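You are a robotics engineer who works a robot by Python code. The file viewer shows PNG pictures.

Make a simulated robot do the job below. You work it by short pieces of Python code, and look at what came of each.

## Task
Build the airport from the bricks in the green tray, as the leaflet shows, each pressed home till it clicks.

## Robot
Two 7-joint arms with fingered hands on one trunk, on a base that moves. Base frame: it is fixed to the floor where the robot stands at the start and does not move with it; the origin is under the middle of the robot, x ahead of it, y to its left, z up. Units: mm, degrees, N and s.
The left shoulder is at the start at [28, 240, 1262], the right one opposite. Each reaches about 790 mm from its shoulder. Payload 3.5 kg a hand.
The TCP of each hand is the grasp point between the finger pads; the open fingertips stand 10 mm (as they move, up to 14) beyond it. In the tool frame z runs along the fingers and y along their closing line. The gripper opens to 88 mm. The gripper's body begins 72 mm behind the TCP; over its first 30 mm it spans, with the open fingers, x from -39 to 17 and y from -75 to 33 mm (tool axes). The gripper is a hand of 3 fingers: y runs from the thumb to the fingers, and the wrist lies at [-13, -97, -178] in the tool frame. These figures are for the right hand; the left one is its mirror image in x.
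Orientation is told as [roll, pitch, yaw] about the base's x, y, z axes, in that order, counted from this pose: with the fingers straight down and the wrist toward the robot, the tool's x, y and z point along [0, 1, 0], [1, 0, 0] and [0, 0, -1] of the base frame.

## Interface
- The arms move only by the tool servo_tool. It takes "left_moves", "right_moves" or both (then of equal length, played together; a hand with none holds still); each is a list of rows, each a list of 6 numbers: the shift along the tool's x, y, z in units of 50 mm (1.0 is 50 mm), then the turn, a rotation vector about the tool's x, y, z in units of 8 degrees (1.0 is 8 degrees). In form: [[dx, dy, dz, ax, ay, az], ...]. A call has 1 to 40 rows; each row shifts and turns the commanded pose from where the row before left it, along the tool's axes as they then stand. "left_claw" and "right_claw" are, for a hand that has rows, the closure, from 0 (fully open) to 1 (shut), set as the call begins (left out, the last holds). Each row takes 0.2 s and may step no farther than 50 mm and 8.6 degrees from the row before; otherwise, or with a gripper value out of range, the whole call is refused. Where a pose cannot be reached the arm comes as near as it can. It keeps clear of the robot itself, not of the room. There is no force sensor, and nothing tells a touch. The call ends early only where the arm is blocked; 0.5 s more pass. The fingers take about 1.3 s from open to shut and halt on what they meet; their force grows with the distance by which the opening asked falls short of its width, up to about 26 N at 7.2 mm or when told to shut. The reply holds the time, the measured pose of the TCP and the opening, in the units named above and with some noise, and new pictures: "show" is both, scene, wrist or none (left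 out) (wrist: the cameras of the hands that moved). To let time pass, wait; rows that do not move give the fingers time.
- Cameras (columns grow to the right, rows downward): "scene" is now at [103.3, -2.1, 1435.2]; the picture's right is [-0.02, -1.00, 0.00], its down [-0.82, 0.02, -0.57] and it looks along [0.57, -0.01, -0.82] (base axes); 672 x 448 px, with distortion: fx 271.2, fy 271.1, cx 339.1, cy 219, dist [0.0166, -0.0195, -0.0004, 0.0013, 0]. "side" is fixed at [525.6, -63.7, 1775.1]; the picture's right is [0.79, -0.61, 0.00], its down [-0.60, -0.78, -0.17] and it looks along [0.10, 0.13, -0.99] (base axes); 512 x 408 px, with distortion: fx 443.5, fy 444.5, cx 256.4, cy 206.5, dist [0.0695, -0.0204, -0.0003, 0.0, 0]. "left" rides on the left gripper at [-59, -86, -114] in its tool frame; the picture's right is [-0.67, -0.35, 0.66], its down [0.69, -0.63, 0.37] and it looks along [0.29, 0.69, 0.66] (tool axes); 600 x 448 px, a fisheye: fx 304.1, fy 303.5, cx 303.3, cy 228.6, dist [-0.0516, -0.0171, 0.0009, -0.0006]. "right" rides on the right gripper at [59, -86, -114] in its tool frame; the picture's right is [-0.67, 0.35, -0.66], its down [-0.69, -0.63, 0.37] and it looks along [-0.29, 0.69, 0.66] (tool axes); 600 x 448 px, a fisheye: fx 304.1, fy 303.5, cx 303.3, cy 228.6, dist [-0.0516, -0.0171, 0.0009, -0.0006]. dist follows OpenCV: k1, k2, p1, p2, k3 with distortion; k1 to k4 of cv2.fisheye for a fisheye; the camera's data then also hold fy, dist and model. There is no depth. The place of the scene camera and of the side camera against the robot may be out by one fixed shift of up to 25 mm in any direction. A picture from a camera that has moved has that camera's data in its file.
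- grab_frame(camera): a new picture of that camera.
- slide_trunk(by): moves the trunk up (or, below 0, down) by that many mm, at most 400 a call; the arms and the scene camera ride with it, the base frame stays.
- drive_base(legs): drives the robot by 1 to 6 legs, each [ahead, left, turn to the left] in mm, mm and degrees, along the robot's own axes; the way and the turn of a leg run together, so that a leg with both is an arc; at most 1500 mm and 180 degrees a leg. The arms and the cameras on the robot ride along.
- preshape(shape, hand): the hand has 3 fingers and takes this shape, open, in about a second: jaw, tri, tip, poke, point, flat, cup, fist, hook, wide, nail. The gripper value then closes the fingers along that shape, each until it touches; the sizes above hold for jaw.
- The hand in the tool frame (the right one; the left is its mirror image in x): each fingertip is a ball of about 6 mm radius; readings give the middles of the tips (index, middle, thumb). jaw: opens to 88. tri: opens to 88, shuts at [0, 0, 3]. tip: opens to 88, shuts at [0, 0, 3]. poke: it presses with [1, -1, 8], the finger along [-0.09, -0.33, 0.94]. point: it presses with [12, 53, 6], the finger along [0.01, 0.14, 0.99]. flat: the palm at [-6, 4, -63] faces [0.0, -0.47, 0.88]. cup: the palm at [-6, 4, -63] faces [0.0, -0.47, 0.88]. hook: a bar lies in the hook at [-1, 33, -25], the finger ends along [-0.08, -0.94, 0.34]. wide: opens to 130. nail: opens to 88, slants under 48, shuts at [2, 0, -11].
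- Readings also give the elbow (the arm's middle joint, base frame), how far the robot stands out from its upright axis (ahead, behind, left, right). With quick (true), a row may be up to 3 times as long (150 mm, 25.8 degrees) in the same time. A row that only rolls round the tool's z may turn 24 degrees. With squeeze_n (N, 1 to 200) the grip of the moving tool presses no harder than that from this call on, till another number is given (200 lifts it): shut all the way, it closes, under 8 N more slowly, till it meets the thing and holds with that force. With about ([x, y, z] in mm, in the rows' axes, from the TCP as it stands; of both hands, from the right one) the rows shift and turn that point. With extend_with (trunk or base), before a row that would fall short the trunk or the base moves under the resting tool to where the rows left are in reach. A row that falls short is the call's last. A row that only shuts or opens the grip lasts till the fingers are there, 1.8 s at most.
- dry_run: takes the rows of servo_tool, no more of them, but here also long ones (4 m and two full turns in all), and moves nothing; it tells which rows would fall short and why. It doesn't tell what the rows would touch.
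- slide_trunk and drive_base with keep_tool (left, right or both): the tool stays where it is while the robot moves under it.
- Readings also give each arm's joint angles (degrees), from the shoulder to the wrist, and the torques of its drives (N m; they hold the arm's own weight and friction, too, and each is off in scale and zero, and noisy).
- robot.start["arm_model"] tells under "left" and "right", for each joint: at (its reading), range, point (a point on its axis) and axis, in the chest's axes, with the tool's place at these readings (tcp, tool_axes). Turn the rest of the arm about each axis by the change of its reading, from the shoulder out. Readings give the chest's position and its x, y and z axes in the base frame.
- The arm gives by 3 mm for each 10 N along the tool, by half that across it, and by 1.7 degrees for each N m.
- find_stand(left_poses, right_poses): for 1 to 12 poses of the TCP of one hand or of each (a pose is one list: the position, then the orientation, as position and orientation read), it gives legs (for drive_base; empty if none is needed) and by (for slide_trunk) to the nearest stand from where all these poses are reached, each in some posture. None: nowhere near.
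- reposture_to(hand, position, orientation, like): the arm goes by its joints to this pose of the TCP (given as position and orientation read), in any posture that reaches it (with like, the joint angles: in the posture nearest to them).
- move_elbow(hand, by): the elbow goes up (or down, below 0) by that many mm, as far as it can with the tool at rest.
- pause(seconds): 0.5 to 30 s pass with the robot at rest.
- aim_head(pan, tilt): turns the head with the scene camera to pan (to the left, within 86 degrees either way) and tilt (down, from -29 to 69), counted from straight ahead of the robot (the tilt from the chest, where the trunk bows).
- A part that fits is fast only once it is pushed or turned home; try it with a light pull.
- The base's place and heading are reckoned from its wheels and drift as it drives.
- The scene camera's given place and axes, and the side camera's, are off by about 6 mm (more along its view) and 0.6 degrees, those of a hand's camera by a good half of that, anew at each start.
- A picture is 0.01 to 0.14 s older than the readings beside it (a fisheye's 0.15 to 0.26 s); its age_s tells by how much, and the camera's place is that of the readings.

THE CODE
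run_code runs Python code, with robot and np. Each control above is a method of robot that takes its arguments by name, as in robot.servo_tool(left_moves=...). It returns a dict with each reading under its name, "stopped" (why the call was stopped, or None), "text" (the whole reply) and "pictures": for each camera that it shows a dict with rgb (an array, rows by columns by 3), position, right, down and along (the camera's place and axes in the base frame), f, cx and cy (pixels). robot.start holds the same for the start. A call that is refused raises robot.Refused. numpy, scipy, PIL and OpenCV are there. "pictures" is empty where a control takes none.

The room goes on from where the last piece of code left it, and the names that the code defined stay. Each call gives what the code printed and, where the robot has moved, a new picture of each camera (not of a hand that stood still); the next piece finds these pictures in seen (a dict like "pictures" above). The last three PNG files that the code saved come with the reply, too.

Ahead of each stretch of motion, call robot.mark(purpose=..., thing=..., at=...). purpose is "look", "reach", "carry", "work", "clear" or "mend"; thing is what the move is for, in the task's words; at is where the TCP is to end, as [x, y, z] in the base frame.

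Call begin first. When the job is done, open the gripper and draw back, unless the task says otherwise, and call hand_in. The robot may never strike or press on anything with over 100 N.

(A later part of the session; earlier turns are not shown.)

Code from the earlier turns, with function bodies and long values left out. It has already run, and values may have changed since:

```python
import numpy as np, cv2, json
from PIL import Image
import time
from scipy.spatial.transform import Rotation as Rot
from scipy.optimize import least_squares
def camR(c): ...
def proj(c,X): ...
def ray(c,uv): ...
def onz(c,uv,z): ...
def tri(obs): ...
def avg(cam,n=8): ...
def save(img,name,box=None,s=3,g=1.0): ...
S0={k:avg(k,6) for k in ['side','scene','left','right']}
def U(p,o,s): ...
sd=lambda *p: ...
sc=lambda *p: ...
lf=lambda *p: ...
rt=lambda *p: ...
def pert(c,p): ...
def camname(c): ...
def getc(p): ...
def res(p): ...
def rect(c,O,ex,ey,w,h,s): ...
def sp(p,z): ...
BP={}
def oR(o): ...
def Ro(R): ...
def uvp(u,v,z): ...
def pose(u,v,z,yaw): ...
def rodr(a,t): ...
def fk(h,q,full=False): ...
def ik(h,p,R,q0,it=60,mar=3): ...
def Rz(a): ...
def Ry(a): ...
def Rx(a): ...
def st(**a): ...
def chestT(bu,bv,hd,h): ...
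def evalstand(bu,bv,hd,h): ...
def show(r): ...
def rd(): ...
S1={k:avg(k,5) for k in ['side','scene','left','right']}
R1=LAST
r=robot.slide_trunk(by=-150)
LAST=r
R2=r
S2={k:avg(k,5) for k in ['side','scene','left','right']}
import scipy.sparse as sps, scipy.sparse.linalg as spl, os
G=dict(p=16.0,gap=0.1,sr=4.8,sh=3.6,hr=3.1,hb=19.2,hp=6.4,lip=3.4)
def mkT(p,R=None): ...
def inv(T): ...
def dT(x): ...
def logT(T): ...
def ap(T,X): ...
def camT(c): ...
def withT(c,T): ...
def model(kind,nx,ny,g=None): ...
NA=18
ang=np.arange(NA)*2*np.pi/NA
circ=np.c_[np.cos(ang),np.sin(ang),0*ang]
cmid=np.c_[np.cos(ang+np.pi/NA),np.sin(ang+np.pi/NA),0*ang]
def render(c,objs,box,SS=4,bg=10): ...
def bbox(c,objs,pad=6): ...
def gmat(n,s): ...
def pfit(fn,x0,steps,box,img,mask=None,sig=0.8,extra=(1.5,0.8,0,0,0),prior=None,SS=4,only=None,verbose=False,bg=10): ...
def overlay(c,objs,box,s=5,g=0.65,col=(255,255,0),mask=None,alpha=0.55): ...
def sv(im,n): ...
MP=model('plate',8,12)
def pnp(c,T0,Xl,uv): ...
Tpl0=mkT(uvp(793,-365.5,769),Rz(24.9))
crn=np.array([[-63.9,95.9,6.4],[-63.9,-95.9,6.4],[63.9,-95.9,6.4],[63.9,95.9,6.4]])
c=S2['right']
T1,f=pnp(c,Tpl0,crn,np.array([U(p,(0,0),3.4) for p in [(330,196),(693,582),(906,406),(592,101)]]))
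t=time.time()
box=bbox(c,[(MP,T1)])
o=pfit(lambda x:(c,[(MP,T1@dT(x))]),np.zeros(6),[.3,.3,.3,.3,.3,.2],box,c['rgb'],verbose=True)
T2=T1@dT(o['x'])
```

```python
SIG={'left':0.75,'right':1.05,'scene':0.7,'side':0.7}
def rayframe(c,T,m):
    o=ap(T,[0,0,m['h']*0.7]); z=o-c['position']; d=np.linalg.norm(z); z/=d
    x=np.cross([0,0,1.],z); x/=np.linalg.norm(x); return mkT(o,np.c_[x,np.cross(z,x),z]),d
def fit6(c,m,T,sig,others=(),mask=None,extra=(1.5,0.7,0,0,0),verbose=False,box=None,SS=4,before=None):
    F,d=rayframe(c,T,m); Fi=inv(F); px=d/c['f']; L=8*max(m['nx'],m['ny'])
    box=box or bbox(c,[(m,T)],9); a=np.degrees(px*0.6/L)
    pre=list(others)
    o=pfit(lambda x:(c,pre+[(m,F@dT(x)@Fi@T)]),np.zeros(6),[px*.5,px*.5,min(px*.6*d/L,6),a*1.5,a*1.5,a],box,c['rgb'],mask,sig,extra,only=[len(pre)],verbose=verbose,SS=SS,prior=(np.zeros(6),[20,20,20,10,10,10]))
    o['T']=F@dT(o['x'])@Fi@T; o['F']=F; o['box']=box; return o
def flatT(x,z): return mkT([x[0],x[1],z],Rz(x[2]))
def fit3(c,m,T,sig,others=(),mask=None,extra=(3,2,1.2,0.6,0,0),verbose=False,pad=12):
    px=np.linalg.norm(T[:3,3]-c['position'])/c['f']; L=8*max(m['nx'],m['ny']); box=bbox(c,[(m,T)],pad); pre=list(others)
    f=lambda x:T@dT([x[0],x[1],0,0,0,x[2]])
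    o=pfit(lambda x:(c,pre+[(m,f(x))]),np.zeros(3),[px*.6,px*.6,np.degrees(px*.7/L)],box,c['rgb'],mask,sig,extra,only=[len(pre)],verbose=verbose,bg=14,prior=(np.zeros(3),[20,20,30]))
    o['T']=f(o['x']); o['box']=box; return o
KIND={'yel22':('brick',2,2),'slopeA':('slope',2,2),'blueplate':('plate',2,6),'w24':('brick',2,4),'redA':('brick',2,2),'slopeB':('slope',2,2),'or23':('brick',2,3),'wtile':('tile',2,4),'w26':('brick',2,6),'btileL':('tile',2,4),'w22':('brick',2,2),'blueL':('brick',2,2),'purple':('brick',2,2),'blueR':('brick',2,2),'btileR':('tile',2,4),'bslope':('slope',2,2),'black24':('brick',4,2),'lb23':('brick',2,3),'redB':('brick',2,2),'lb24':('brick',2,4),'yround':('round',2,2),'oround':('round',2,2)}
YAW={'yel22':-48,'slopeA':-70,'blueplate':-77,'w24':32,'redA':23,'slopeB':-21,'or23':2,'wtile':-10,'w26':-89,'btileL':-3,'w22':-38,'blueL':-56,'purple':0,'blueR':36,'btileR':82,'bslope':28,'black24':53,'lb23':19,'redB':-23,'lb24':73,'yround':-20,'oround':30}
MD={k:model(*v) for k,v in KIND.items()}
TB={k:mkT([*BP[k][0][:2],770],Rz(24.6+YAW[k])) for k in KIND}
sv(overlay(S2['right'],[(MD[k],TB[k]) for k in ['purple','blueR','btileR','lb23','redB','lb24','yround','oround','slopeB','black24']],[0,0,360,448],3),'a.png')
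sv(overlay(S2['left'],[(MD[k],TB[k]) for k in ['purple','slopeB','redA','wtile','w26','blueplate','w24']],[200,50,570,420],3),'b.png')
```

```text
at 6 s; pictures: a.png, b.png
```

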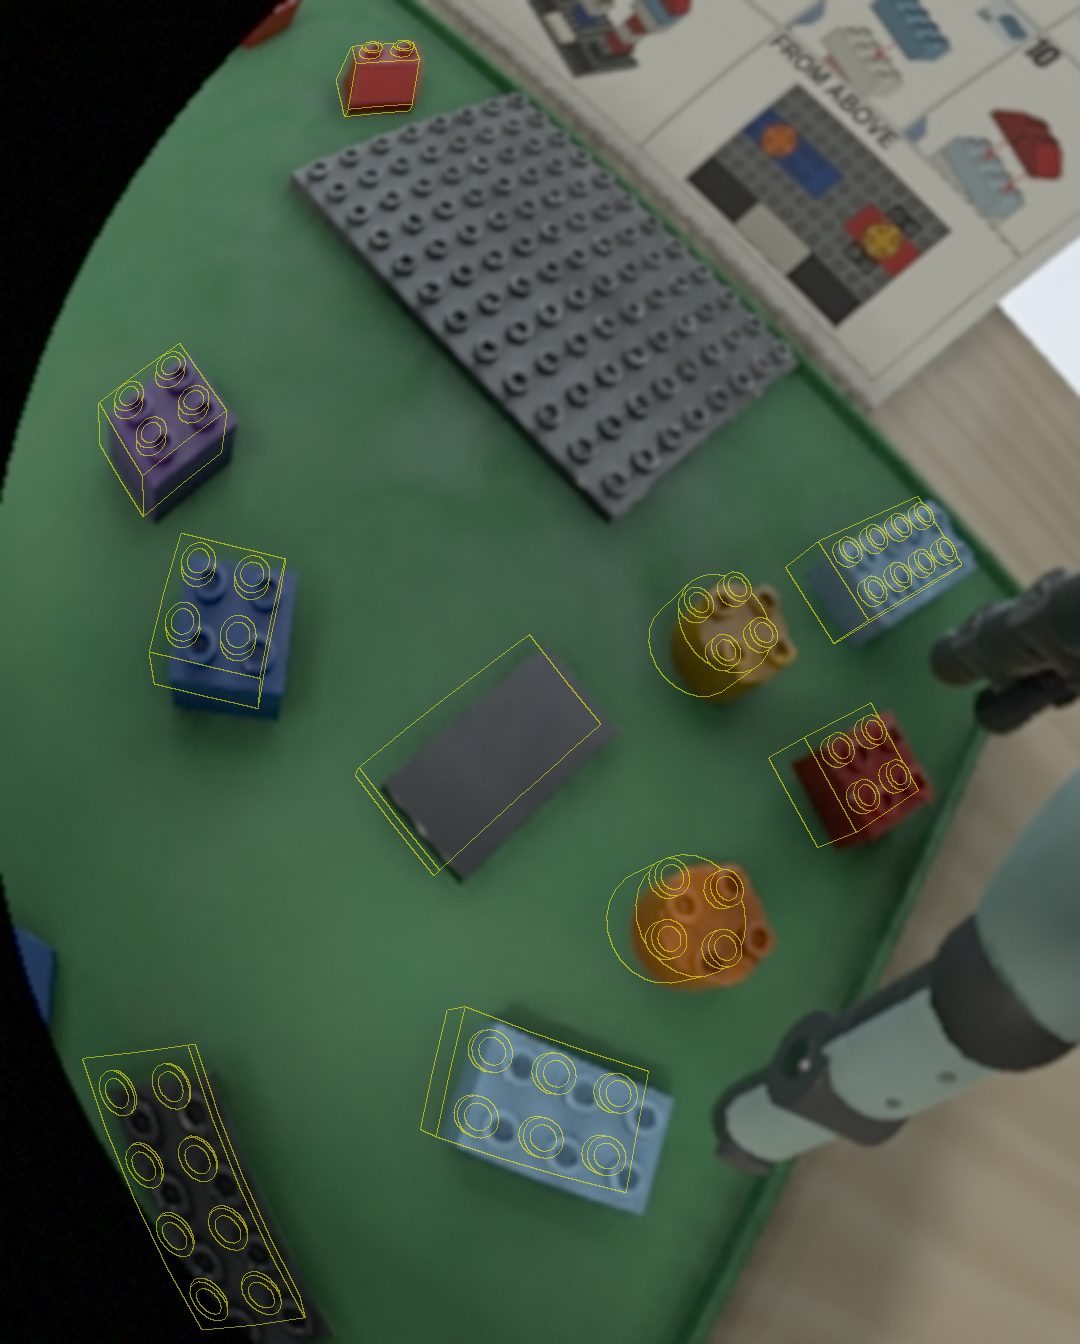

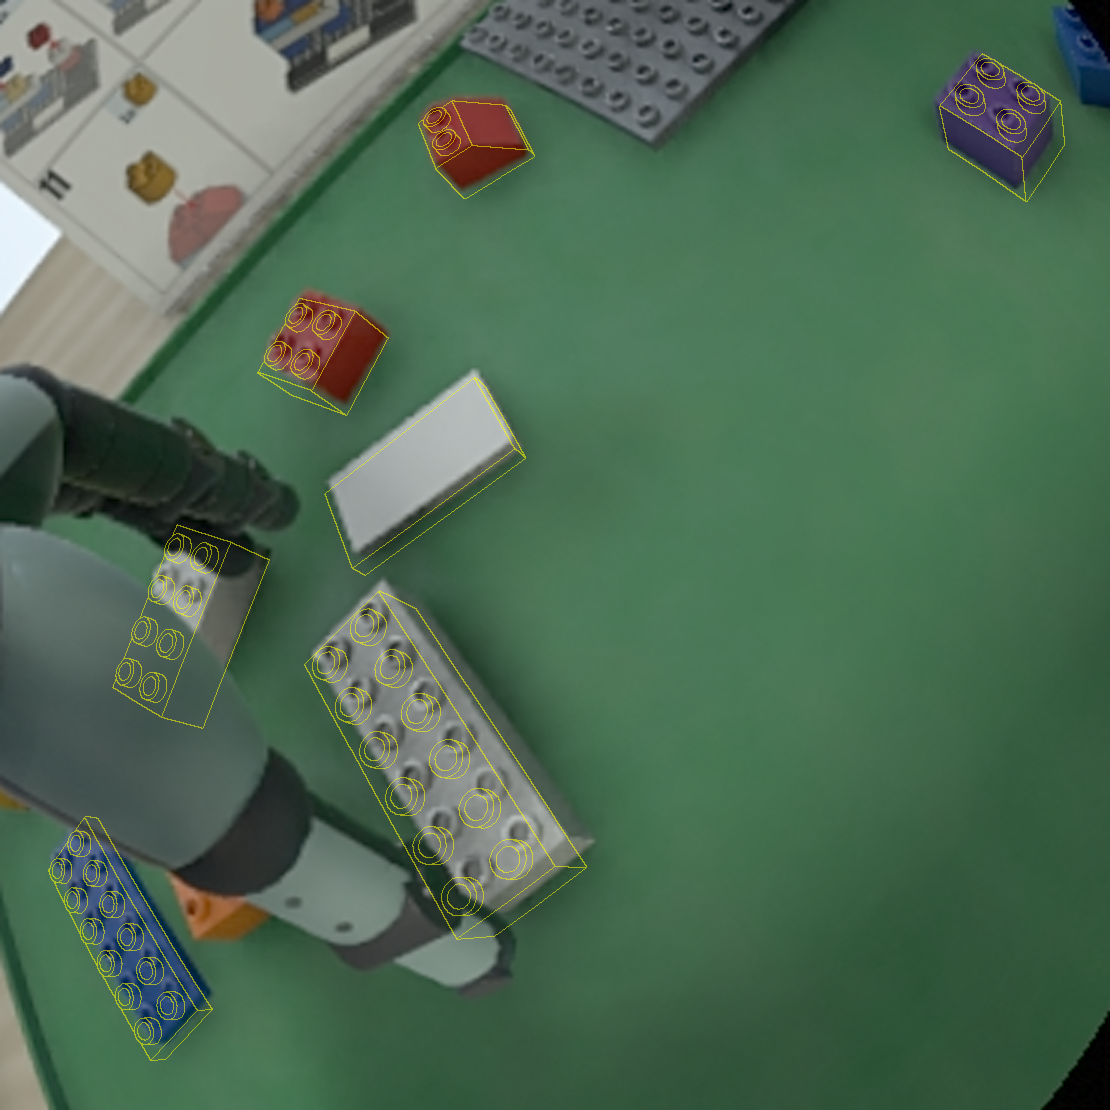

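```python
def toolT(r,h): return mkT(r[h+'_position'],oR(r[h+'_orientation']))
MNT={h:np.mean([inv(toolT(R,h))@camT(S[h]) for S,R in ((S0,robot.start),(S1,R1),(S2,R2))],0) for h in ['left','right']}
for h in MNT:
    U_,_,Vt=np.linalg.svd(MNT[h][:3,:3]); MNT[h][:3,:3]=U_@Vt; MNT[h][:3,3]=[-59 if h=='left' else 59,-86,-114]
def capsule(M,a,ra,b,rb):
    for t in np.linspace(0,1,25):
        p=np.array(a)*(1-t)+np.array(b)*t; cv2.circle(M,(int(round(p[0])),int(round(p[1]))),int(ra*(1-t)+rb*t+.5),0,-1)
def handmask(h,tips,grow=0):
    M=np.ones((448,600),np.uint8); mir=(lambda p:np.array(p,float)) if h=='left' else (lambda p:np.array(p,float)*[-1,1]+[610,0])
    c=withT(S2[h],MNT[h]); t=proj(c,np.array(tips))
    cv2.fillPoly(M,[mir([(-30,195),(90,240),(120,212),(203,168),(224,176),(226,228),(258,256),(296,306),(288,348),(240,342),(188,304),(143,390),(143,448),(-30,448)]).astype(np.int32)],0)
    capsule(M,mir((215,197)),24+grow,t[0],15+grow); capsule(M,mir((215,205)),20+grow,t[1],15+grow); capsule(M,mir((275,318)),30+grow,t[2],20+grow)
    yy,xx=np.mgrid[:448,:600]; M[np.hypot(xx-303.3,yy-228.6)>296]=0
    return M>0
HM={h:handmask(h,R2[h+'_fingertips']) for h in ['left','right']}
def coarse(c,m,T,mask,rng=16):
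    box=bbox(c,[(m,T)],rng+4); L,offs=render(c,[(m,T)],box,1); S=(L>=offs[0]).astype(np.float32)
    im=np.array(c['rgb'][box[1]:box[3],box[0]:box[2]],np.float32); gch=(im[...,1]-np.maximum(im[...,0],im[...,2]))/(im.sum(2)+10)
    F=np.clip((0.09-gch)/0.03,-1,1)*(1 if mask is None else mask[box[1]:box[3],box[0]:box[2]])
    best=max(((np.roll(S,(dy,dx),(0,1))*F).sum()-0.02*(dx*dx+dy*dy),dx,dy) for dx in range(-rng,rng+1) for dy in range(-rng,rng+1))
    o=ap(T,[0,0,m['h']/2]); n=onz(c,proj(c,o)[0]+best[1:],o[2])[0]; T=T.copy(); T[:3,3]+=n-o; return T
TB['oround']=TB['oround']@mkT([0,0,0],Rz(-25)); 
FIT={}
for h,ks in (('right',['purple','blueR','btileR','lb23','redB','yround','oround','slopeB']),('left',['purple','slopeB','redA','wtile','w26'])):
    c=S2[h]; FIT[h]={}
    for k in ks:
        T=coarse(c,MD[k],TB[k],HM[h]); o=fit3(c,MD[k],T,SIG[h],mask=HM[h]); FIT[h][k]=o['T']; print(h,k,logT(o['T']),round(o['rms'],1),o['last'])
sv(overlay(S2['right'],[(MD[k],T) for k,T in FIT['right'].items()],[0,0,360,448],3,mask=HM['right']),'a.png')
sv(overlay(S2['left'],[(MD[k],T) for k,T in FIT['left'].items()],[200,50,570,420],3,mask=HM['left']),'b.png')
```

```text
right purple [723.86 -59.24 770.     0.     0.    24.81] 4.3 [0.02 0.05 0.11]
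right blueR [ 731.48 -123.48  770.      0.      0.     65.07] 4.2 [ 0.   -0.01 -0.02]
right btileR [ 794.38 -175.15  770.      0.      0.    108.21] 2.1 [ 0.    0.01 -0.  ]
right lb23 [ 757.82 -261.06  770.      0.      0.     38.57] 4.6 [ 0.   -0.    0.01]
right redB [ 900.62 -224.64  770.      0.      0.      0.16] 4.3 [0.01 0.03 0.01]
right yround [ 876.8  -168.15  770.      0.      0.    -12.81] 4.9 [ 0.06  0.02 -0.41]
right oround [ 821.35 -238.08  770.      0.      0.     30.91] 7.2 [-0.04  0.01  0.57]
right slopeB [824.7  119.04 770.     0.     0.     0.38] 3.7 [ 0.   -0.04  0.03]
left purple [724.67 -53.44 770.     0.     0.    24.3 ] 5.2 [ 0.03 -0.02 -0.08]
left slopeB [826.61 117.51 770.     0.     0.     1.77] 4.6 [ 0.01 -0.01 -0.02]
left redA [763.02 196.46 770.     0.     0.    41.87] 5.4 [0.01 0.   0.  ]
left wtile [701.38 168.74 770.     0.     0.    13.53] 3.7 [-0.    0.04 -0.07]
left w26 [610.64 170.32 770.     0.     0.   -62.48] 6.9 [-0.  0.  0.]
at 6 s; pictures: a.png, b.png
```

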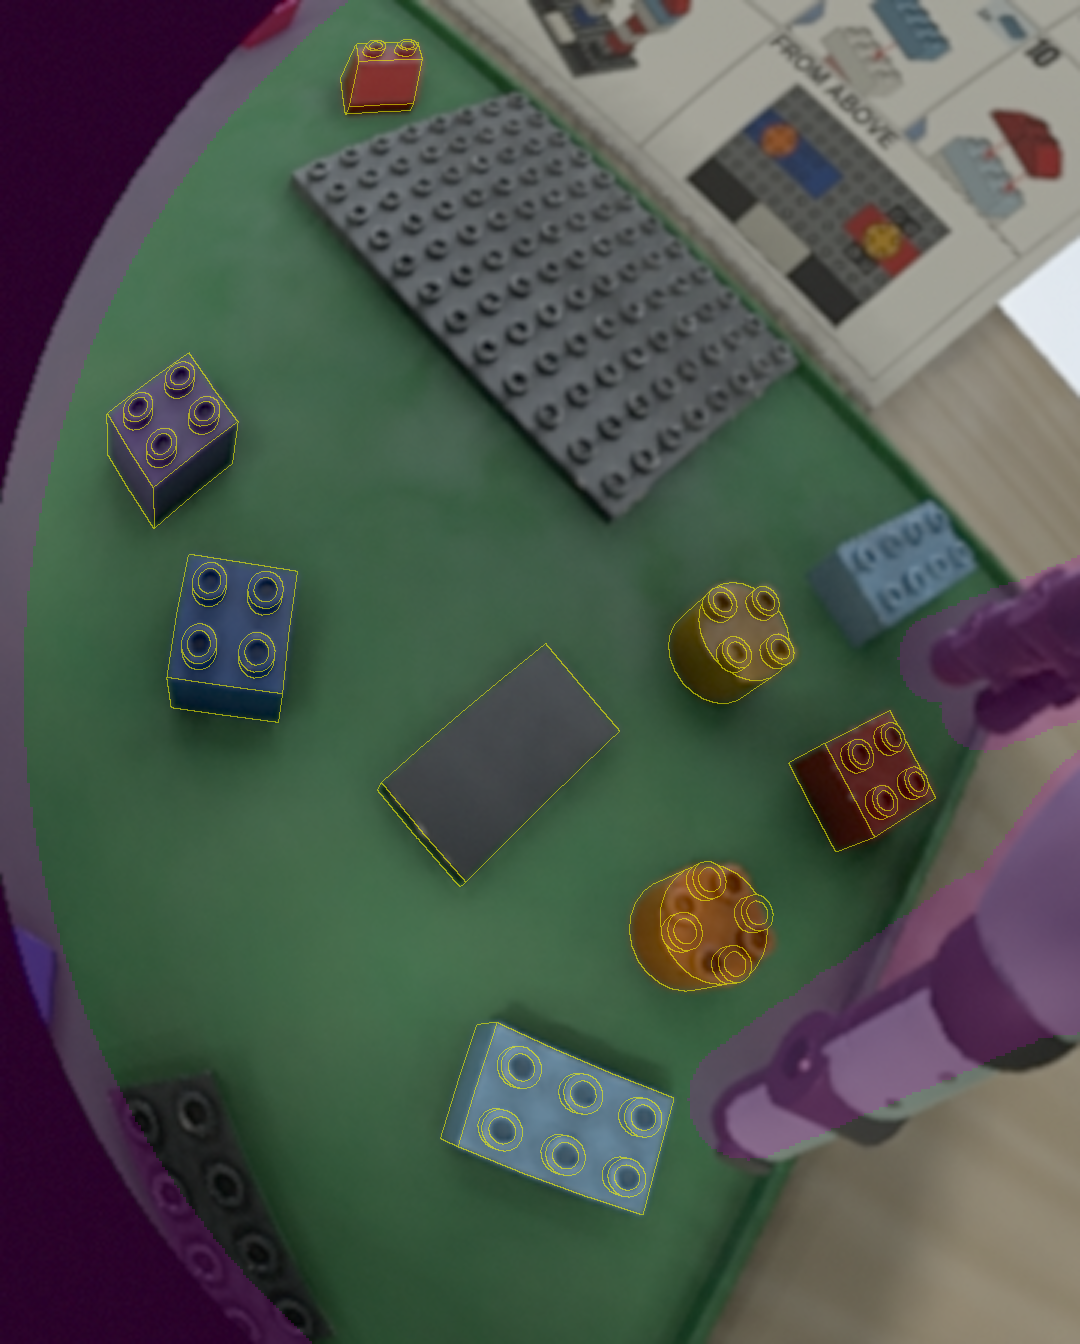

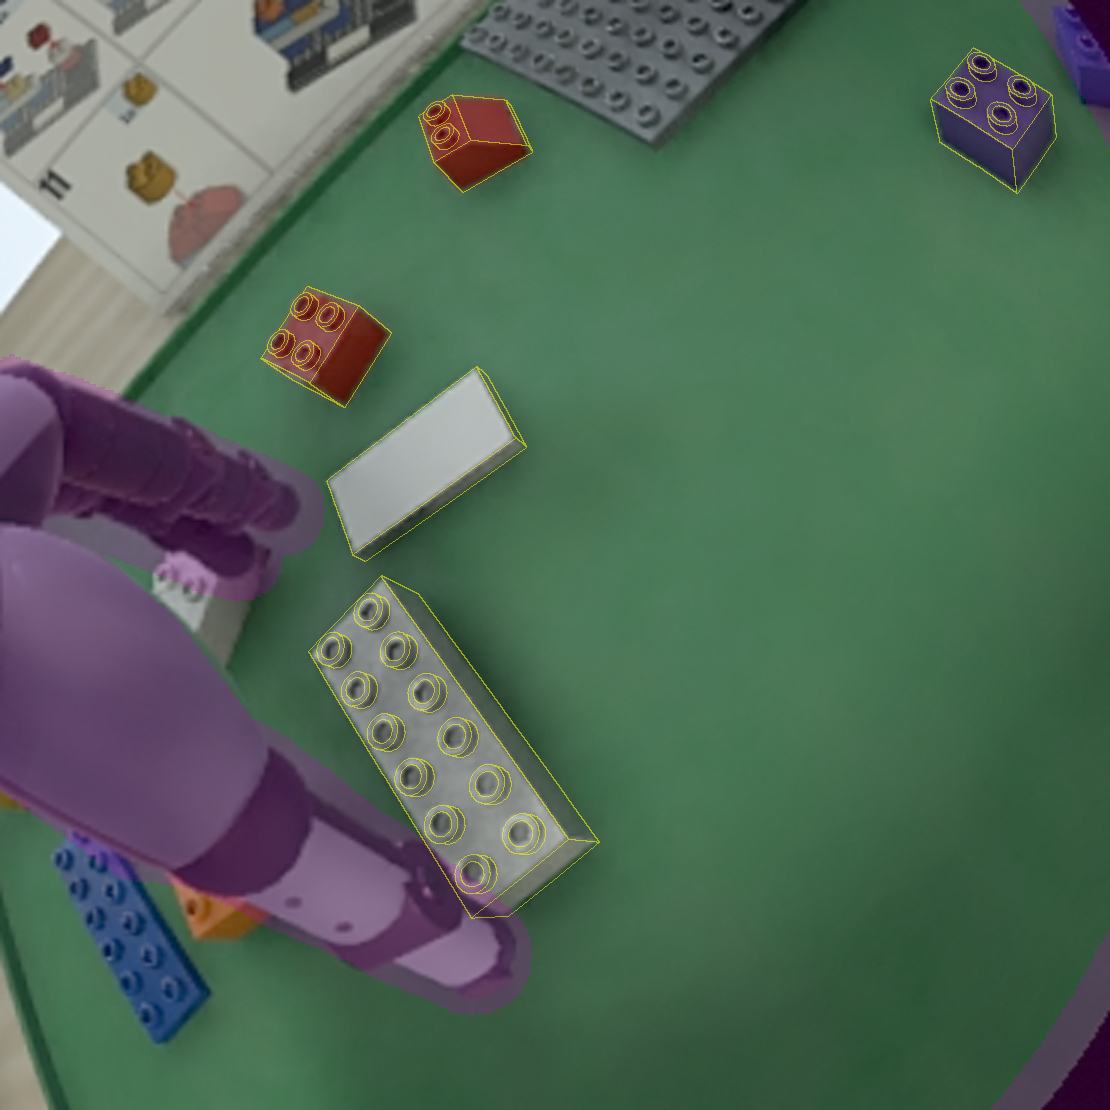

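```python
def fitgeo(h,k,sig,keys=('sh','sr','hr','hb','gap')):
    c=S2[h]; T=FIT[h][k]; box=bbox(c,[(MD[k],T)],9)
    def f(x):
        g=dict(G)
        for i,kk in enumerate(keys): g[kk]=G[kk]+x[4+i]
        return c,[(model(*KIND[k],g),T@dT([x[0],x[1],x[2],0,0,x[3]]))]
    o=pfit(f,np.zeros(4+len(keys)),[.4,.4,.8,1]+[.4]*len(keys),box,c['rgb'],HM[h],sig,(0.5,0,0,0,0,0),SS=6,prior=(np.zeros(4+len(keys)),[3,3,2,3]+[2]*len(keys)))
    print(h,k,sig,o['x'][:4],{kk:round(G[kk]+o['x'][4+i],2) for i,kk in enumerate(keys)},o['sd'][4:],round(o['rms'],2))
for sg in (0.55,0.75): fitgeo('left','w26',sg)
for sg in (0.8,1.05): fitgeo('right','blueR',sg)
fitgeo('right','lb23',0.9); fitgeo('left','purple',0.6); fitgeo('right','purple',0.9); fitgeo('left','redA',0.6);fitgeo('left','wtile',0.6,('hp','gap'));fitgeo('right','btileR',0.9,('hp','gap'));fitgeo('right','slopeB',0.9,('lip','gap'))
```

```text
left w26 0.55 [-1.28  1.8  -1.9   0.14] {'sh': np.float64(4.12), 'sr': np.float64(4.61), 'hr': np.float64(2.92), 'hb': np.float64(17.39), 'gap': np.float64(0.07)} [0.08 0.04 0.04 0.17 0.03] 5.05
left w26 0.75 [-1.32  1.81 -1.98  0.14] {'sh': np.float64(3.96), 'sr': np.float64(4.44), 'hr': np.float64(3.12), 'hb': np.float64(17.41), 'gap': np.float64(0.06)} [0.11 0.05 0.06 0.22 0.04] 5.01
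right blueR 0.8 [-0.33 -0.09  1.39  0.06] {'sh': np.float64(4.14), 'sr': np.float64(4.7), 'hr': np.float64(2.91), 'hb': np.float64(18.24), 'gap': np.float64(0.06)} [0.2  0.06 0.07 0.4  0.08] 4.26
right blueR 1.05 [-0.21 -0.08  0.62  0.06] {'sh': np.float64(3.73), 'sr': np.float64(4.59), 'hr': np.float64(3.12), 'hb': np.float64(18.86), 'gap': np.float64(0.02)} [0.24 0.07 0.09 0.41 0.08] 3.93
right lb23 0.9 [-0.08  0.51  3.1  -0.2 ] {'sh': np.float64(4.25), 'sr': np.float64(4.7), 'hr': np.float64(2.79), 'hb': np.float64(16.99), 'gap': np.float64(-0.04)} [0.21 0.09 0.06 0.44 0.05] 3.71
left purple 0.6 [ 0.67 -0.85 -0.29  0.13] {'sh': np.float64(4.46), 'sr': np.float64(4.4), 'hr': np.float64(2.75), 'hb': np.float64(17.61), 'gap': np.float64(0.38)} [0.16 0.12 0.12 0.27 0.09] 4.22
right purple 0.9 [-0.17 -0.17  0.03  0.23] {'sh': np.float64(4.62), 'sr': np.float64(4.51), 'hr': np.float64(2.9), 'hb': np.float64(18.91), 'gap': np.float64(0.18)} [0.17 0.09 0.12 0.29 0.08] 3.77
left redA 0.6 [ 2.92 -0.53 -2.    0.6 ] {'sh': np.float64(4.33), 'sr': np.float64(4.55), 'hr': np.float64(2.91), 'hb': np.float64(18.12), 'gap': np.float64(0.4)} [0.15 0.12 0.17 0.18 0.1 ] 4.98
left wtile 0.6 [ 2.2   1.08 -1.76  0.05] {'hp': np.float64(5.53), 'gap': np.float64(0.09)} [0.14 0.04] 3.02
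right btileR 0.9 [-0.07  2.02  5.11  0.25] {'hp': np.float64(5.4), 'gap': np.float64(0.72)} [0.46 0.1 ] 1.99
right slopeB 0.9 [ 0.5   0.33 -1.24 -0.5 ] {'lip': np.float64(5.48), 'gap': np.float64(0.3)} [0.22 0.11] 3.26
at 6 s; pictures: none, as the robot has not moved
```

```python
G.update(sh=4.3,sr=4.65,hr=2.9,gap=0.15); SIG.update(left=0.65,right=0.95)
def onmat(m,z0=0.9):
    m=dict(m); Q=m['Q'].copy(); Q[...,2]=np.maximum(Q[...,2],z0); m['Q']=Q; return m
MD={k:model(*v) for k,v in KIND.items()}; MM={k:onmat(m) for k,m in MD.items()}; MP=onmat(model('plate',8,12))
Tpl=mkT([877.2,-3.4,770],Rz(25.0))
PF={}
for nm,S in (('S2',S2),('S1',S1),('S0',S0)):
    for h in ['right','left']:
        c=S[h]; mk=HM[h]
        T=coarse(c,MP,Tpl,mk,6)
        T=fit3(c,MP,T,SIG[h],mask=mk,extra=(1.5,0.8,0),pad=6)['T']
        o=fit6(c,MP,T,SIG[h],mask=mk,extra=(0.5,0,0,0)); PF[nm,h]=o
        print(nm,h,logT(o['T']),o['sd'],round(o['rms'],1),o['last'])
sv(overlay(S2['left'],[(MP,PF['S2','left']['T'])],PF['S2','left']['box'],7),'a.png')
sv(overlay(S1['left'],[(MP,PF['S1','left']['T'])],PF['S1','left']['box'],7),'b.png')
```

```text
S2 right [876.95  -3.72 770.31   0.06  -0.22  25.19] [0.03 0.03 0.18 0.05 0.05 0.02] 4.3 [-0.   -0.   -0.02  0.01 -0.01 -0.  ]
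S2 left [882.7   -1.46 765.93   0.25  -0.49  24.68] [0.04 0.03 0.26 0.05 0.06 0.03] 5.5 [-0.01  0.04  0.08 -0.05 -0.03 -0.01]
S1 right [875.46  -3.17 773.19  -0.04  -0.64  24.98] [0.04 0.03 0.33 0.1  0.1  0.03] 2.9 [-0.    0.    0.01 -0.01 -0.   -0.  ]
S1 left [881.7   -0.42 768.82   0.34  -0.61  24.81] [0.05 0.04 0.51 0.1  0.1  0.04] 4.0 [ 0.    0.    0.04 -0.    0.   -0.  ]
S0 right [887.53   4.54 770.86   0.54  -2.71  24.85] [0.14 0.13 1.5  0.2  0.28 0.13] 3.1 [-0.03  0.02  0.17 -0.06 -0.07  0.02]
S0 left [874.74   1.95 775.08   1.5   -1.8   26.54] [0.17 0.12 1.83 0.23 0.21 0.13] 4.9 [-0.19 -0.05 -2.33 -0.02  0.23  0.16]
at 6 s; pictures: a.png, b.png
```

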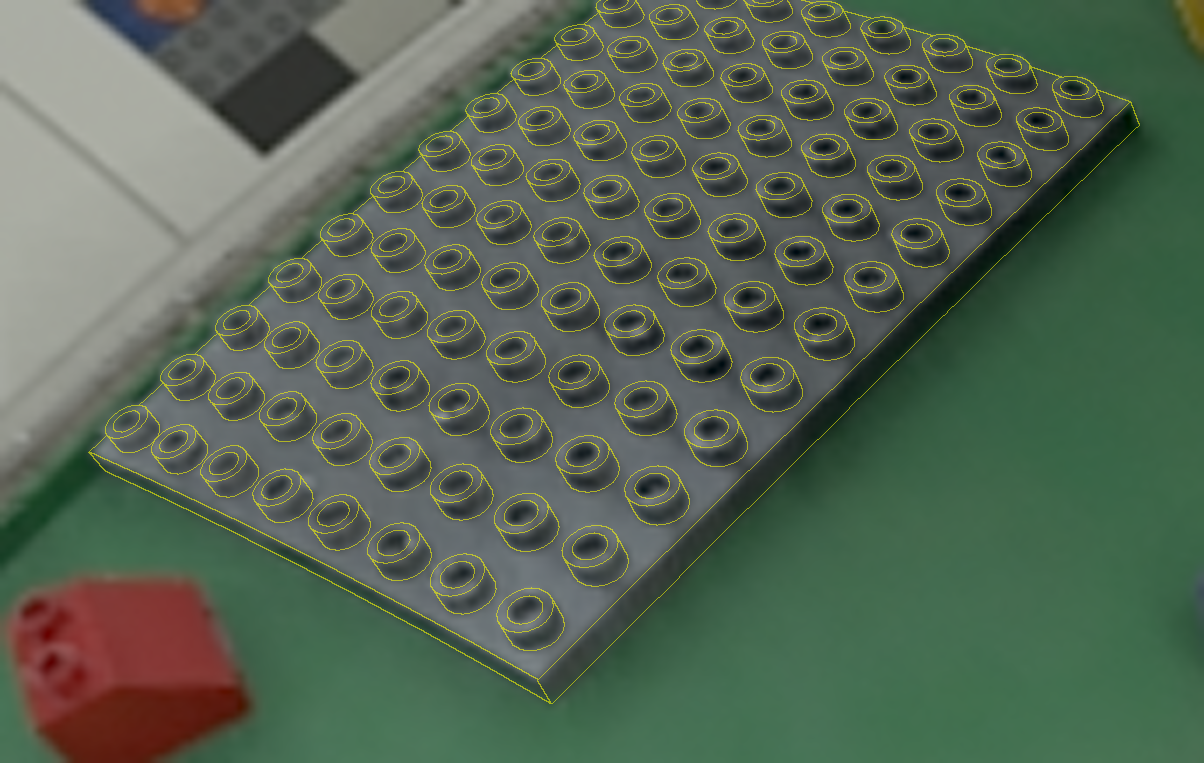

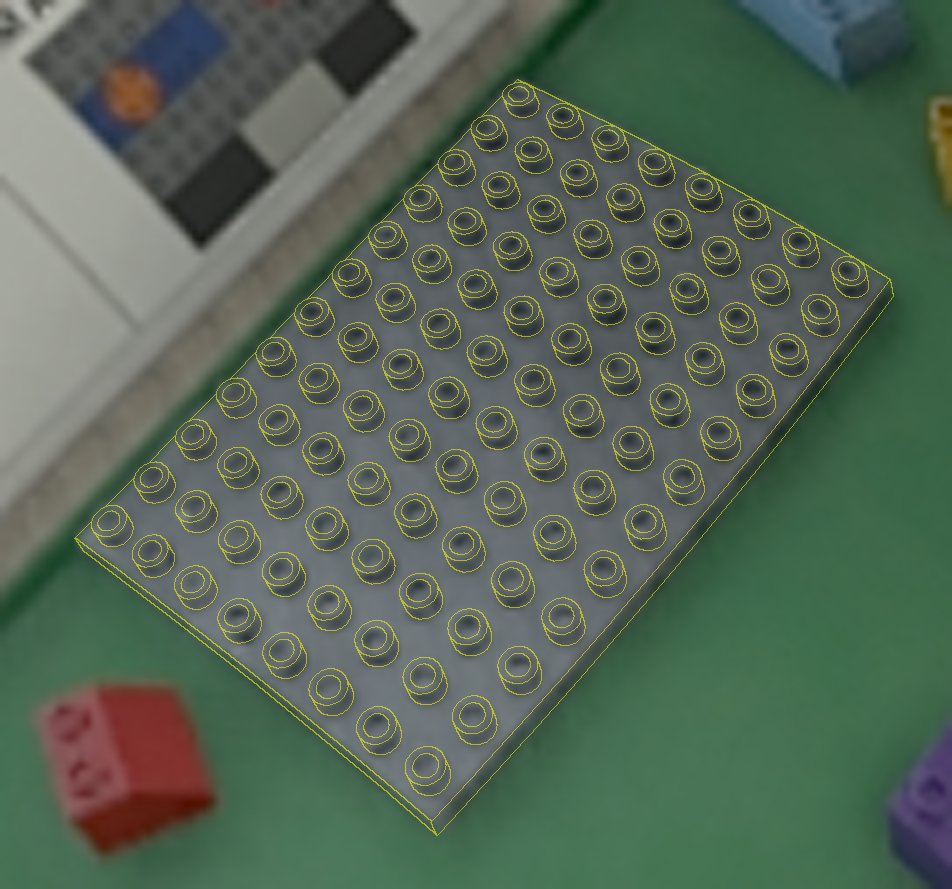

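```python
def tipov(c,h,tips,box,s=7,M=None):
    im=cv2.resize(np.array(c['rgb'][box[1]:box[3],box[0]:box[2]],np.float32),None,fx=s,fy=s,interpolation=cv2.INTER_CUBIC); im=(255*(np.clip(im,0,255)/255)**0.55).astype(np.uint8)
    cc=withT(c,MNT[h] if M is None else M)
    for t in np.array(tips):
        d=t-cc['position']; d/=np.linalg.norm(d); a=np.cross(d,[0,0,1]); a/=np.linalg.norm(a); b=np.cross(d,a)
        P=(proj(cc,t+6*(circ[:,:1]*a+circ[:,1:2]*b))-box[:2]+.5)*s-.5
        cv2.polylines(im,[np.round(P*16).astype(np.int32)],True,(255,255,0),1,16,4)
    return im
a=np.hstack([tipov(S1['right'],'right',R2['right_fingertips'],[295,180,385,270]),tipov(S1['right'],'right',R2['right_fingertips'],[220,320,310,410])])
b=np.hstack([tipov(S1['left'],'left',R2['left_fingertips'],[225,180,315,270]),tipov(S1['left'],'left',R2['left_fingertips'],[300,310,390,400])])
sv(np.vstack([a,b]),'a.png')
a=np.hstack([tipov(S0['right'],'right',R2['right_fingertips'],[295,180,385,270]),tipov(S0['right'],'right',R2['right_fingertips'],[220,320,310,410])])
b=np.hstack([tipov(S0['left'],'left',R2['left_fingertips'],[225,180,315,270]),tipov(S0['left'],'left',R2['left_fingertips'],[300,310,390,400])])
sv(np.vstack([a,b]),'b.png')
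for h in ['left','right']: print(proj(withT(S2[h],MNT[h]),R2[h+'_fingertips']))
```

```text
[[293.33 219.92]
 [278.74 235.42]
 [357.48 368.18]]
[[314.39 218.63]
 [327.77 234.56]
 [248.88 366.24]]
at 6 s; pictures: a.png, b.png
```

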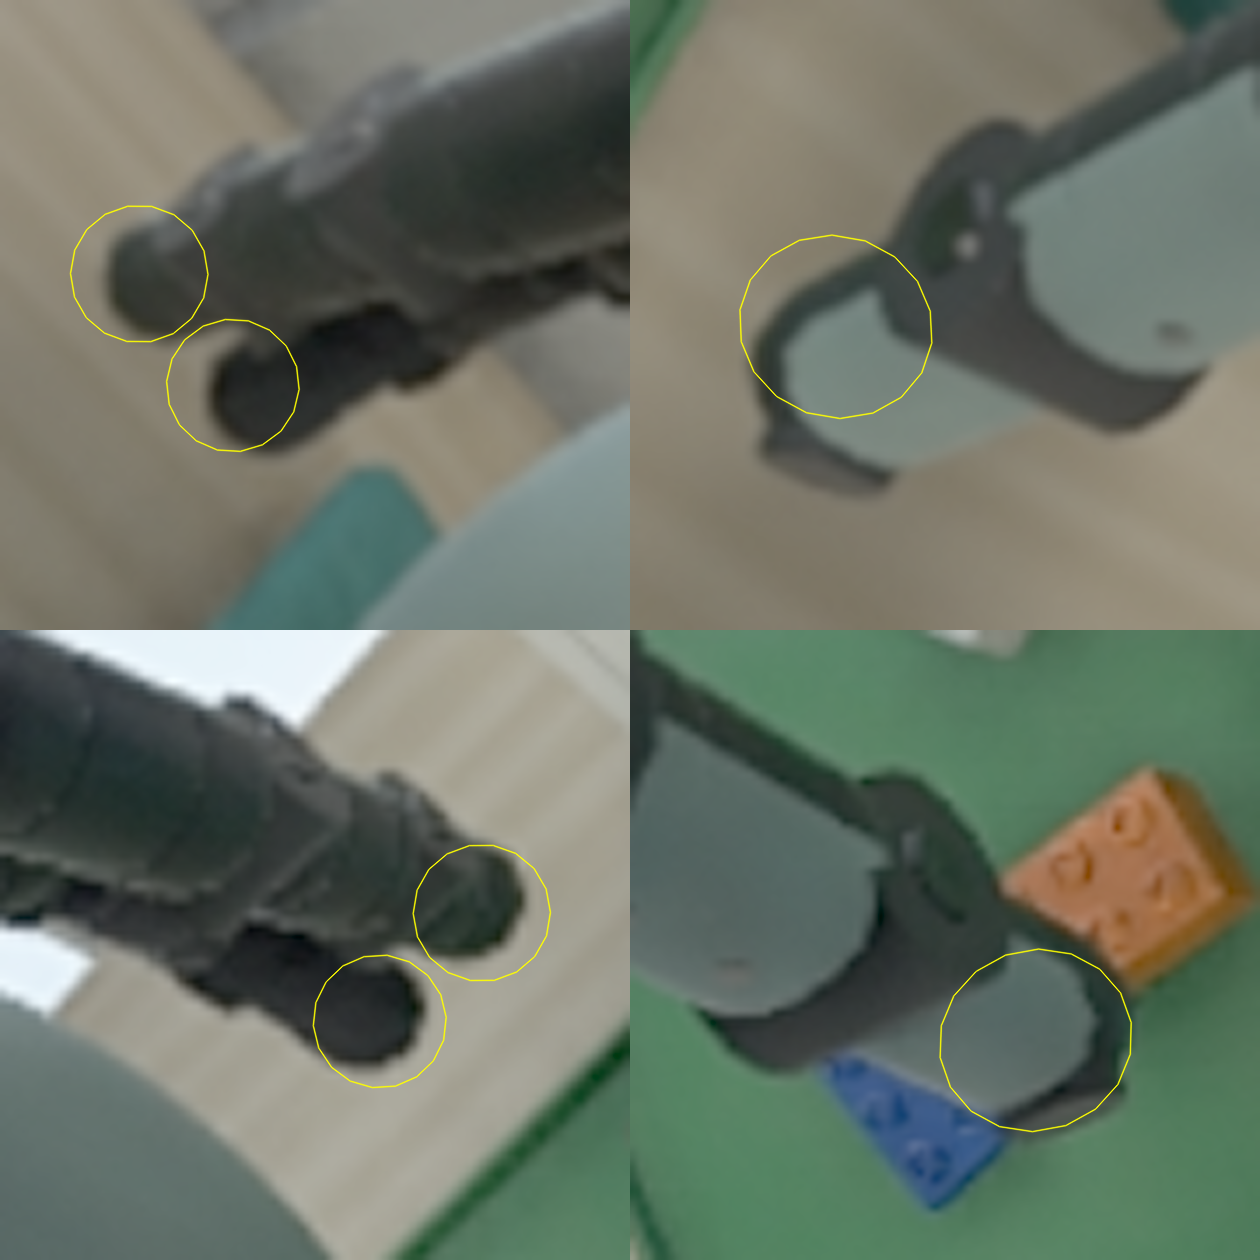

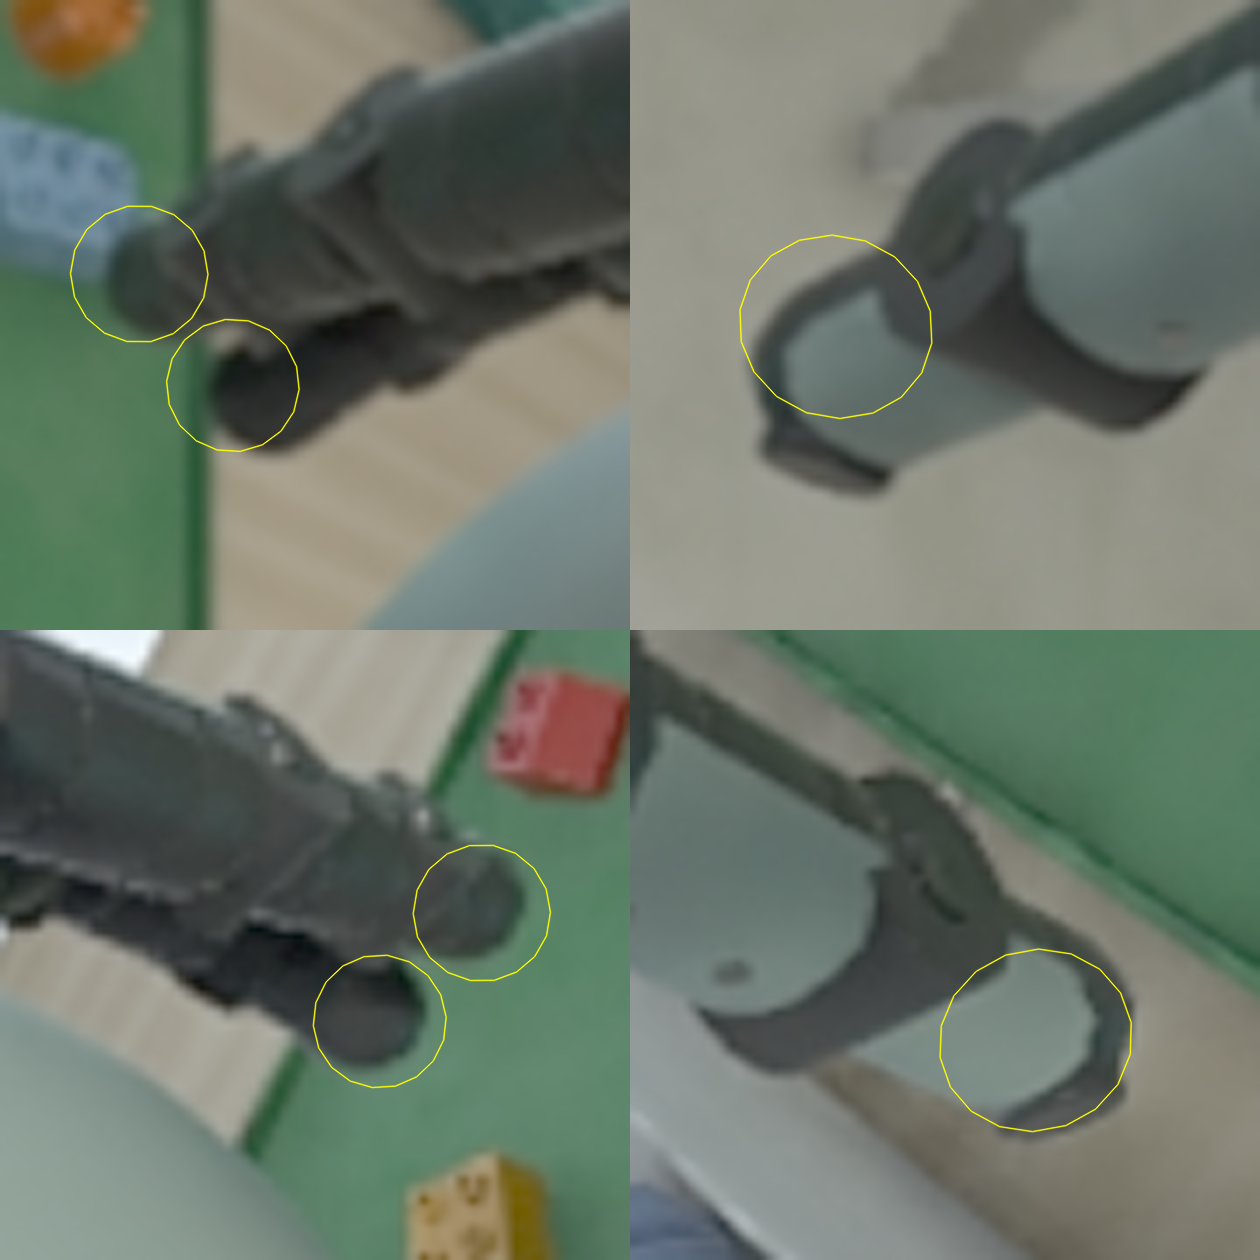

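```python
VIEWS=[]; OBS=[]; OBJ={}
def addview(h,c,r):
    Tt=toolT(r,h); Tc=camT(c)@inv(MNT[h]); VIEWS.append(dict(h=h,Tt=Tt,Tc=Tc,T=Tt@dT(0.5*logT(inv(Tt)@Tc)))); return len(VIEWS)-1
def addobs(vi,c,key,o,floor=(.12,.12,.8,.25,.25,.12)):
    Ci=inv(camT(c)); Cov=np.linalg.inv(o['H']+1e-4*np.eye(6))*4+np.diag(np.array(floor)**2)
    OBS.append(dict(v=vi,key=key,T=Ci@o['T'],F=Ci@o['F'],W=np.linalg.cholesky(np.linalg.inv(Cov)).T))
    if key not in OBJ: OBJ[key]=np.array([*o['T'][:2,3],logT(o['T'])[5]])
TIPS={'right':[(318.3,219.1),(332.9,235.9),(250.3,372.7)],'left':[(291.1,218.4),(276.8,233.6),(358.9,366.7)]}
EXTRA=[]
CAL=dict(left=np.zeros(6),right=np.zeros(6),z=769.)
def mount(h): return MNT[h]@dT(CAL[h])
def solvecal(verbose=True):
    keys=sorted({o['key'] for o in OBS}); nv=len(VIEWS); i0=19; i1=i0+3*len(keys)
    def f(p):
        M={'left':MNT['left']@dT(p[:6]),'right':MNT['right']@dT(p[6:12])}; r=[p[:12]/np.array([2.5,2.5,2.5,.3,.3,.3]*2),p[13:19]/1.3]
        tipd=[p[13:16],p[13:16],p[16:19]]
        for h in M:
            X=np.array(R2[h+'_fingertips'])+np.array(tipd)*([-1,1,1] if h=='left' else 1)
            r.append(((proj(withT(S2[h],M[h]),X)-TIPS[h])/0.9).ravel())
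        E=p[i1:].reshape(nv,6); r.append((E/np.array([.7,.7,.5,.12,.12,.12])).ravel())
        Ci=[inv(v['T']@dT(e)@M[v['h']]) for v,e in zip(VIEWS,E)]
        for o in OBS:
            k=keys.index(o['key']); T=Ci[o['v']]@flatT(p[i0+3*k:i0+3*k+3],p[12])
            r.append(o['W']@logT(inv(o['F'])@T@inv(o['T'])@o['F']))
        for g in EXTRA: r.append(np.atleast_1d(g(p,M)))
        return np.concatenate(r)
    p0=np.r_[CAL['left'],CAL['right'],CAL['z'],np.zeros(6),np.concatenate([OBJ[k] for k in keys]),np.concatenate([v.get('e',np.zeros(6)) for v in VIEWS])]
    s=least_squares(f,p0,loss='soft_l1',f_scale=1.5,max_nfev=15); p=s.x
    CAL.update(left=p[:6],right=p[6:12],z=p[12])
    for i,k in enumerate(keys): OBJ[k]=p[i0+3*i:i0+3*i+3]
    for v,e in zip(VIEWS,p[i1:].reshape(nv,6)): v['e']=e
    sd_=np.sqrt(np.diag(np.linalg.inv(s.jac.T@s.jac)))
    if verbose:
        print('cost',round(s.cost,1),'n',len(s.fun),'L',p[:6],'R',p[6:12],'z',round(p[12],2),'tip',p[13:19]); print(' sd',sd_[:13])
        print(' mounts',mount('left')[:3,3],mount('right')[:3,3])
    return s
VI={}
for nm,S,R in (('S1',S1,R1),('S2',S2,R2)):
    for h in ['left','right']:
        VI[nm,h]=addview(h,S[h],R); addobs(VI[nm,h],S[h],'plate',PF[nm,h])
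FIT['right']['oround']=FIT['right']['oround']@mkT([0,0,0],Rz(-35))
for h in FIT:
    for k,T in FIT[h].items():
        if k=='oround': T=fit3(S2[h],MM[k],T,SIG[h],mask=HM[h])['T']; FIT[h][k]=T
        o=fit6(S2[h],MM[k],T,SIG[h],mask=HM[h],extra=(0.5,0,0)); addobs(VI['S2',h],S2[h],k,o,(.15,.15,2.5,1,1,.4)); print(h,k,logT(o['T']),round(o['rms'],1))
s=solvecal()
for k in OBJ: print(k,OBJ[k])
for v in VIEWS: print(v['h'],v['e'],logT(inv(v['Tt'])@v['Tc']))
robot.mark(purpose='reach',thing='white tile',at=[593.,139.,925.])
r=robot.slide_trunk(by=55); LAST=r; show(r); print(r['chest axes'],r['left_joint angles'],r['right_joint angles'])
```

```text
right purple [723.76 -60.03 770.71  -0.1   -0.13  25.  ] 3.8
right blueR [ 731.59 -123.75  770.46    0.05   -0.67   65.05] 4.1
right btileR [ 796.2  -174.7   766.09   -4.79   -1.91  107.7 ] 2.0
right lb23 [ 757.4  -260.33  772.04    0.04   -0.9    38.47] 3.9
right redB [ 900.76 -224.86  769.97   -0.68   -1.46    0.37] 4.0
right yround [ 877.64 -167.53  769.58    1.61   -1.83  -12.48] 4.2
right oround [ 821.14 -237.93  770.29    0.33   -1.03   -4.19] 3.9
right slopeB [825.72 118.65 768.1   -6.24  -1.12  -2.49] 3.5
left purple [729.46 -56.17 764.36  -0.54  -0.63  24.37] 4.2
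left slopeB [832.84 119.04 765.15  -0.71  -1.25   0.49] 4.0
left redA [768.27 199.96 764.95   0.41  -1.37  42.41] 4.7
left wtile [703.62 170.43 766.99   0.1   -0.77  13.64] 2.9
left w26 [611.96 172.86 765.57   0.6    0.   -62.47] 5.0
cost 60.6 n 156 L [-1.16  0.04 -1.47 -0.17  0.36  0.2 ] R [-1.04 -1.85  1.72 -0.38  0.02  0.26] z 767.23 tip [-0.76  0.6  -1.15 -0.11 -0.77  0.19]
 sd [0.97 0.95 1.59 0.15 0.15 0.14 0.96 1.01 1.61 0.18 0.16 0.15 1.58]
 mounts [ -58.62  -86.64 -115.72] [  60.48  -84.   -112.86]
plate [879.31  -3.46  24.54]
purple [725.81 -56.96  24.48]
blueR [ 732.89 -121.89   64.78]
btileR [ 794.83 -174.31  108.1 ]
lb23 [ 758.03 -259.92   38.03]
redB [ 901.05 -224.76    0.32]
yround [ 877.88 -167.9   -12.81]
oround [ 821.64 -237.54   -4.5 ]
slopeB [828.1  118.19  -1.25]
redA [766.16 198.75  42.27]
wtile [702.29 170.31  13.61]
w26 [609.83 172.67 -62.74]
left [-0.18  0.18  0.1   0.03 -0.04 -0.02] [-0.18  1.34  0.43 -0.01  0.04 -0.03]
right [-0.42  0.36  0.28  0.1  -0.16  0.15] [ 1.33  0.43 -0.75 -0.12  0.08 -0.04]
left [-0.26  0.19 -1.38  0.04 -0.02  0.12] [-1.77  1.67  0.72 -0.11 -0.03 -0.01]
right [ 0.02 -0.17 -0.09  0.01  0.05  0.09] [ 1.04  0.34 -1.35  0.02 -0.07  0.01]
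stopped None; time_s 7.2; left_position [593.0, 138.7, 924.9]; left_orientation [0.1, 3.4, 24.8]; left_width 87.8; right_position [802.9, -231.1, 931.7]; right_orientation [-0.2, 0.1, 24.7]; right_width 87.7; left_elbow [282.7, 278.7, 1052.6]; right_elbow [625.9, -448.2, 894.3]; robot x, y, heading [334.1, -243.7, 24.6]; chest position [343.4, -240.0, 1165.1]; stands out [493.0, 258.0, 567.0, 371.0]; trunk travel left (down, up) [-241.0, 213.0]; 
[[0.9008, 0.4167, -0.1223], [-0.4199, 0.9076, -0.0006], [0.1108, 0.0519, 0.9925]] [29.5, 65.6, -27.5, 140.1, 76.4, -108.2, 97.8] [25.3, 16.6, -9.9, 133.9, 68.1, -147.0, 83.9]
at 7 s; pictures: scene, right, left, side
```

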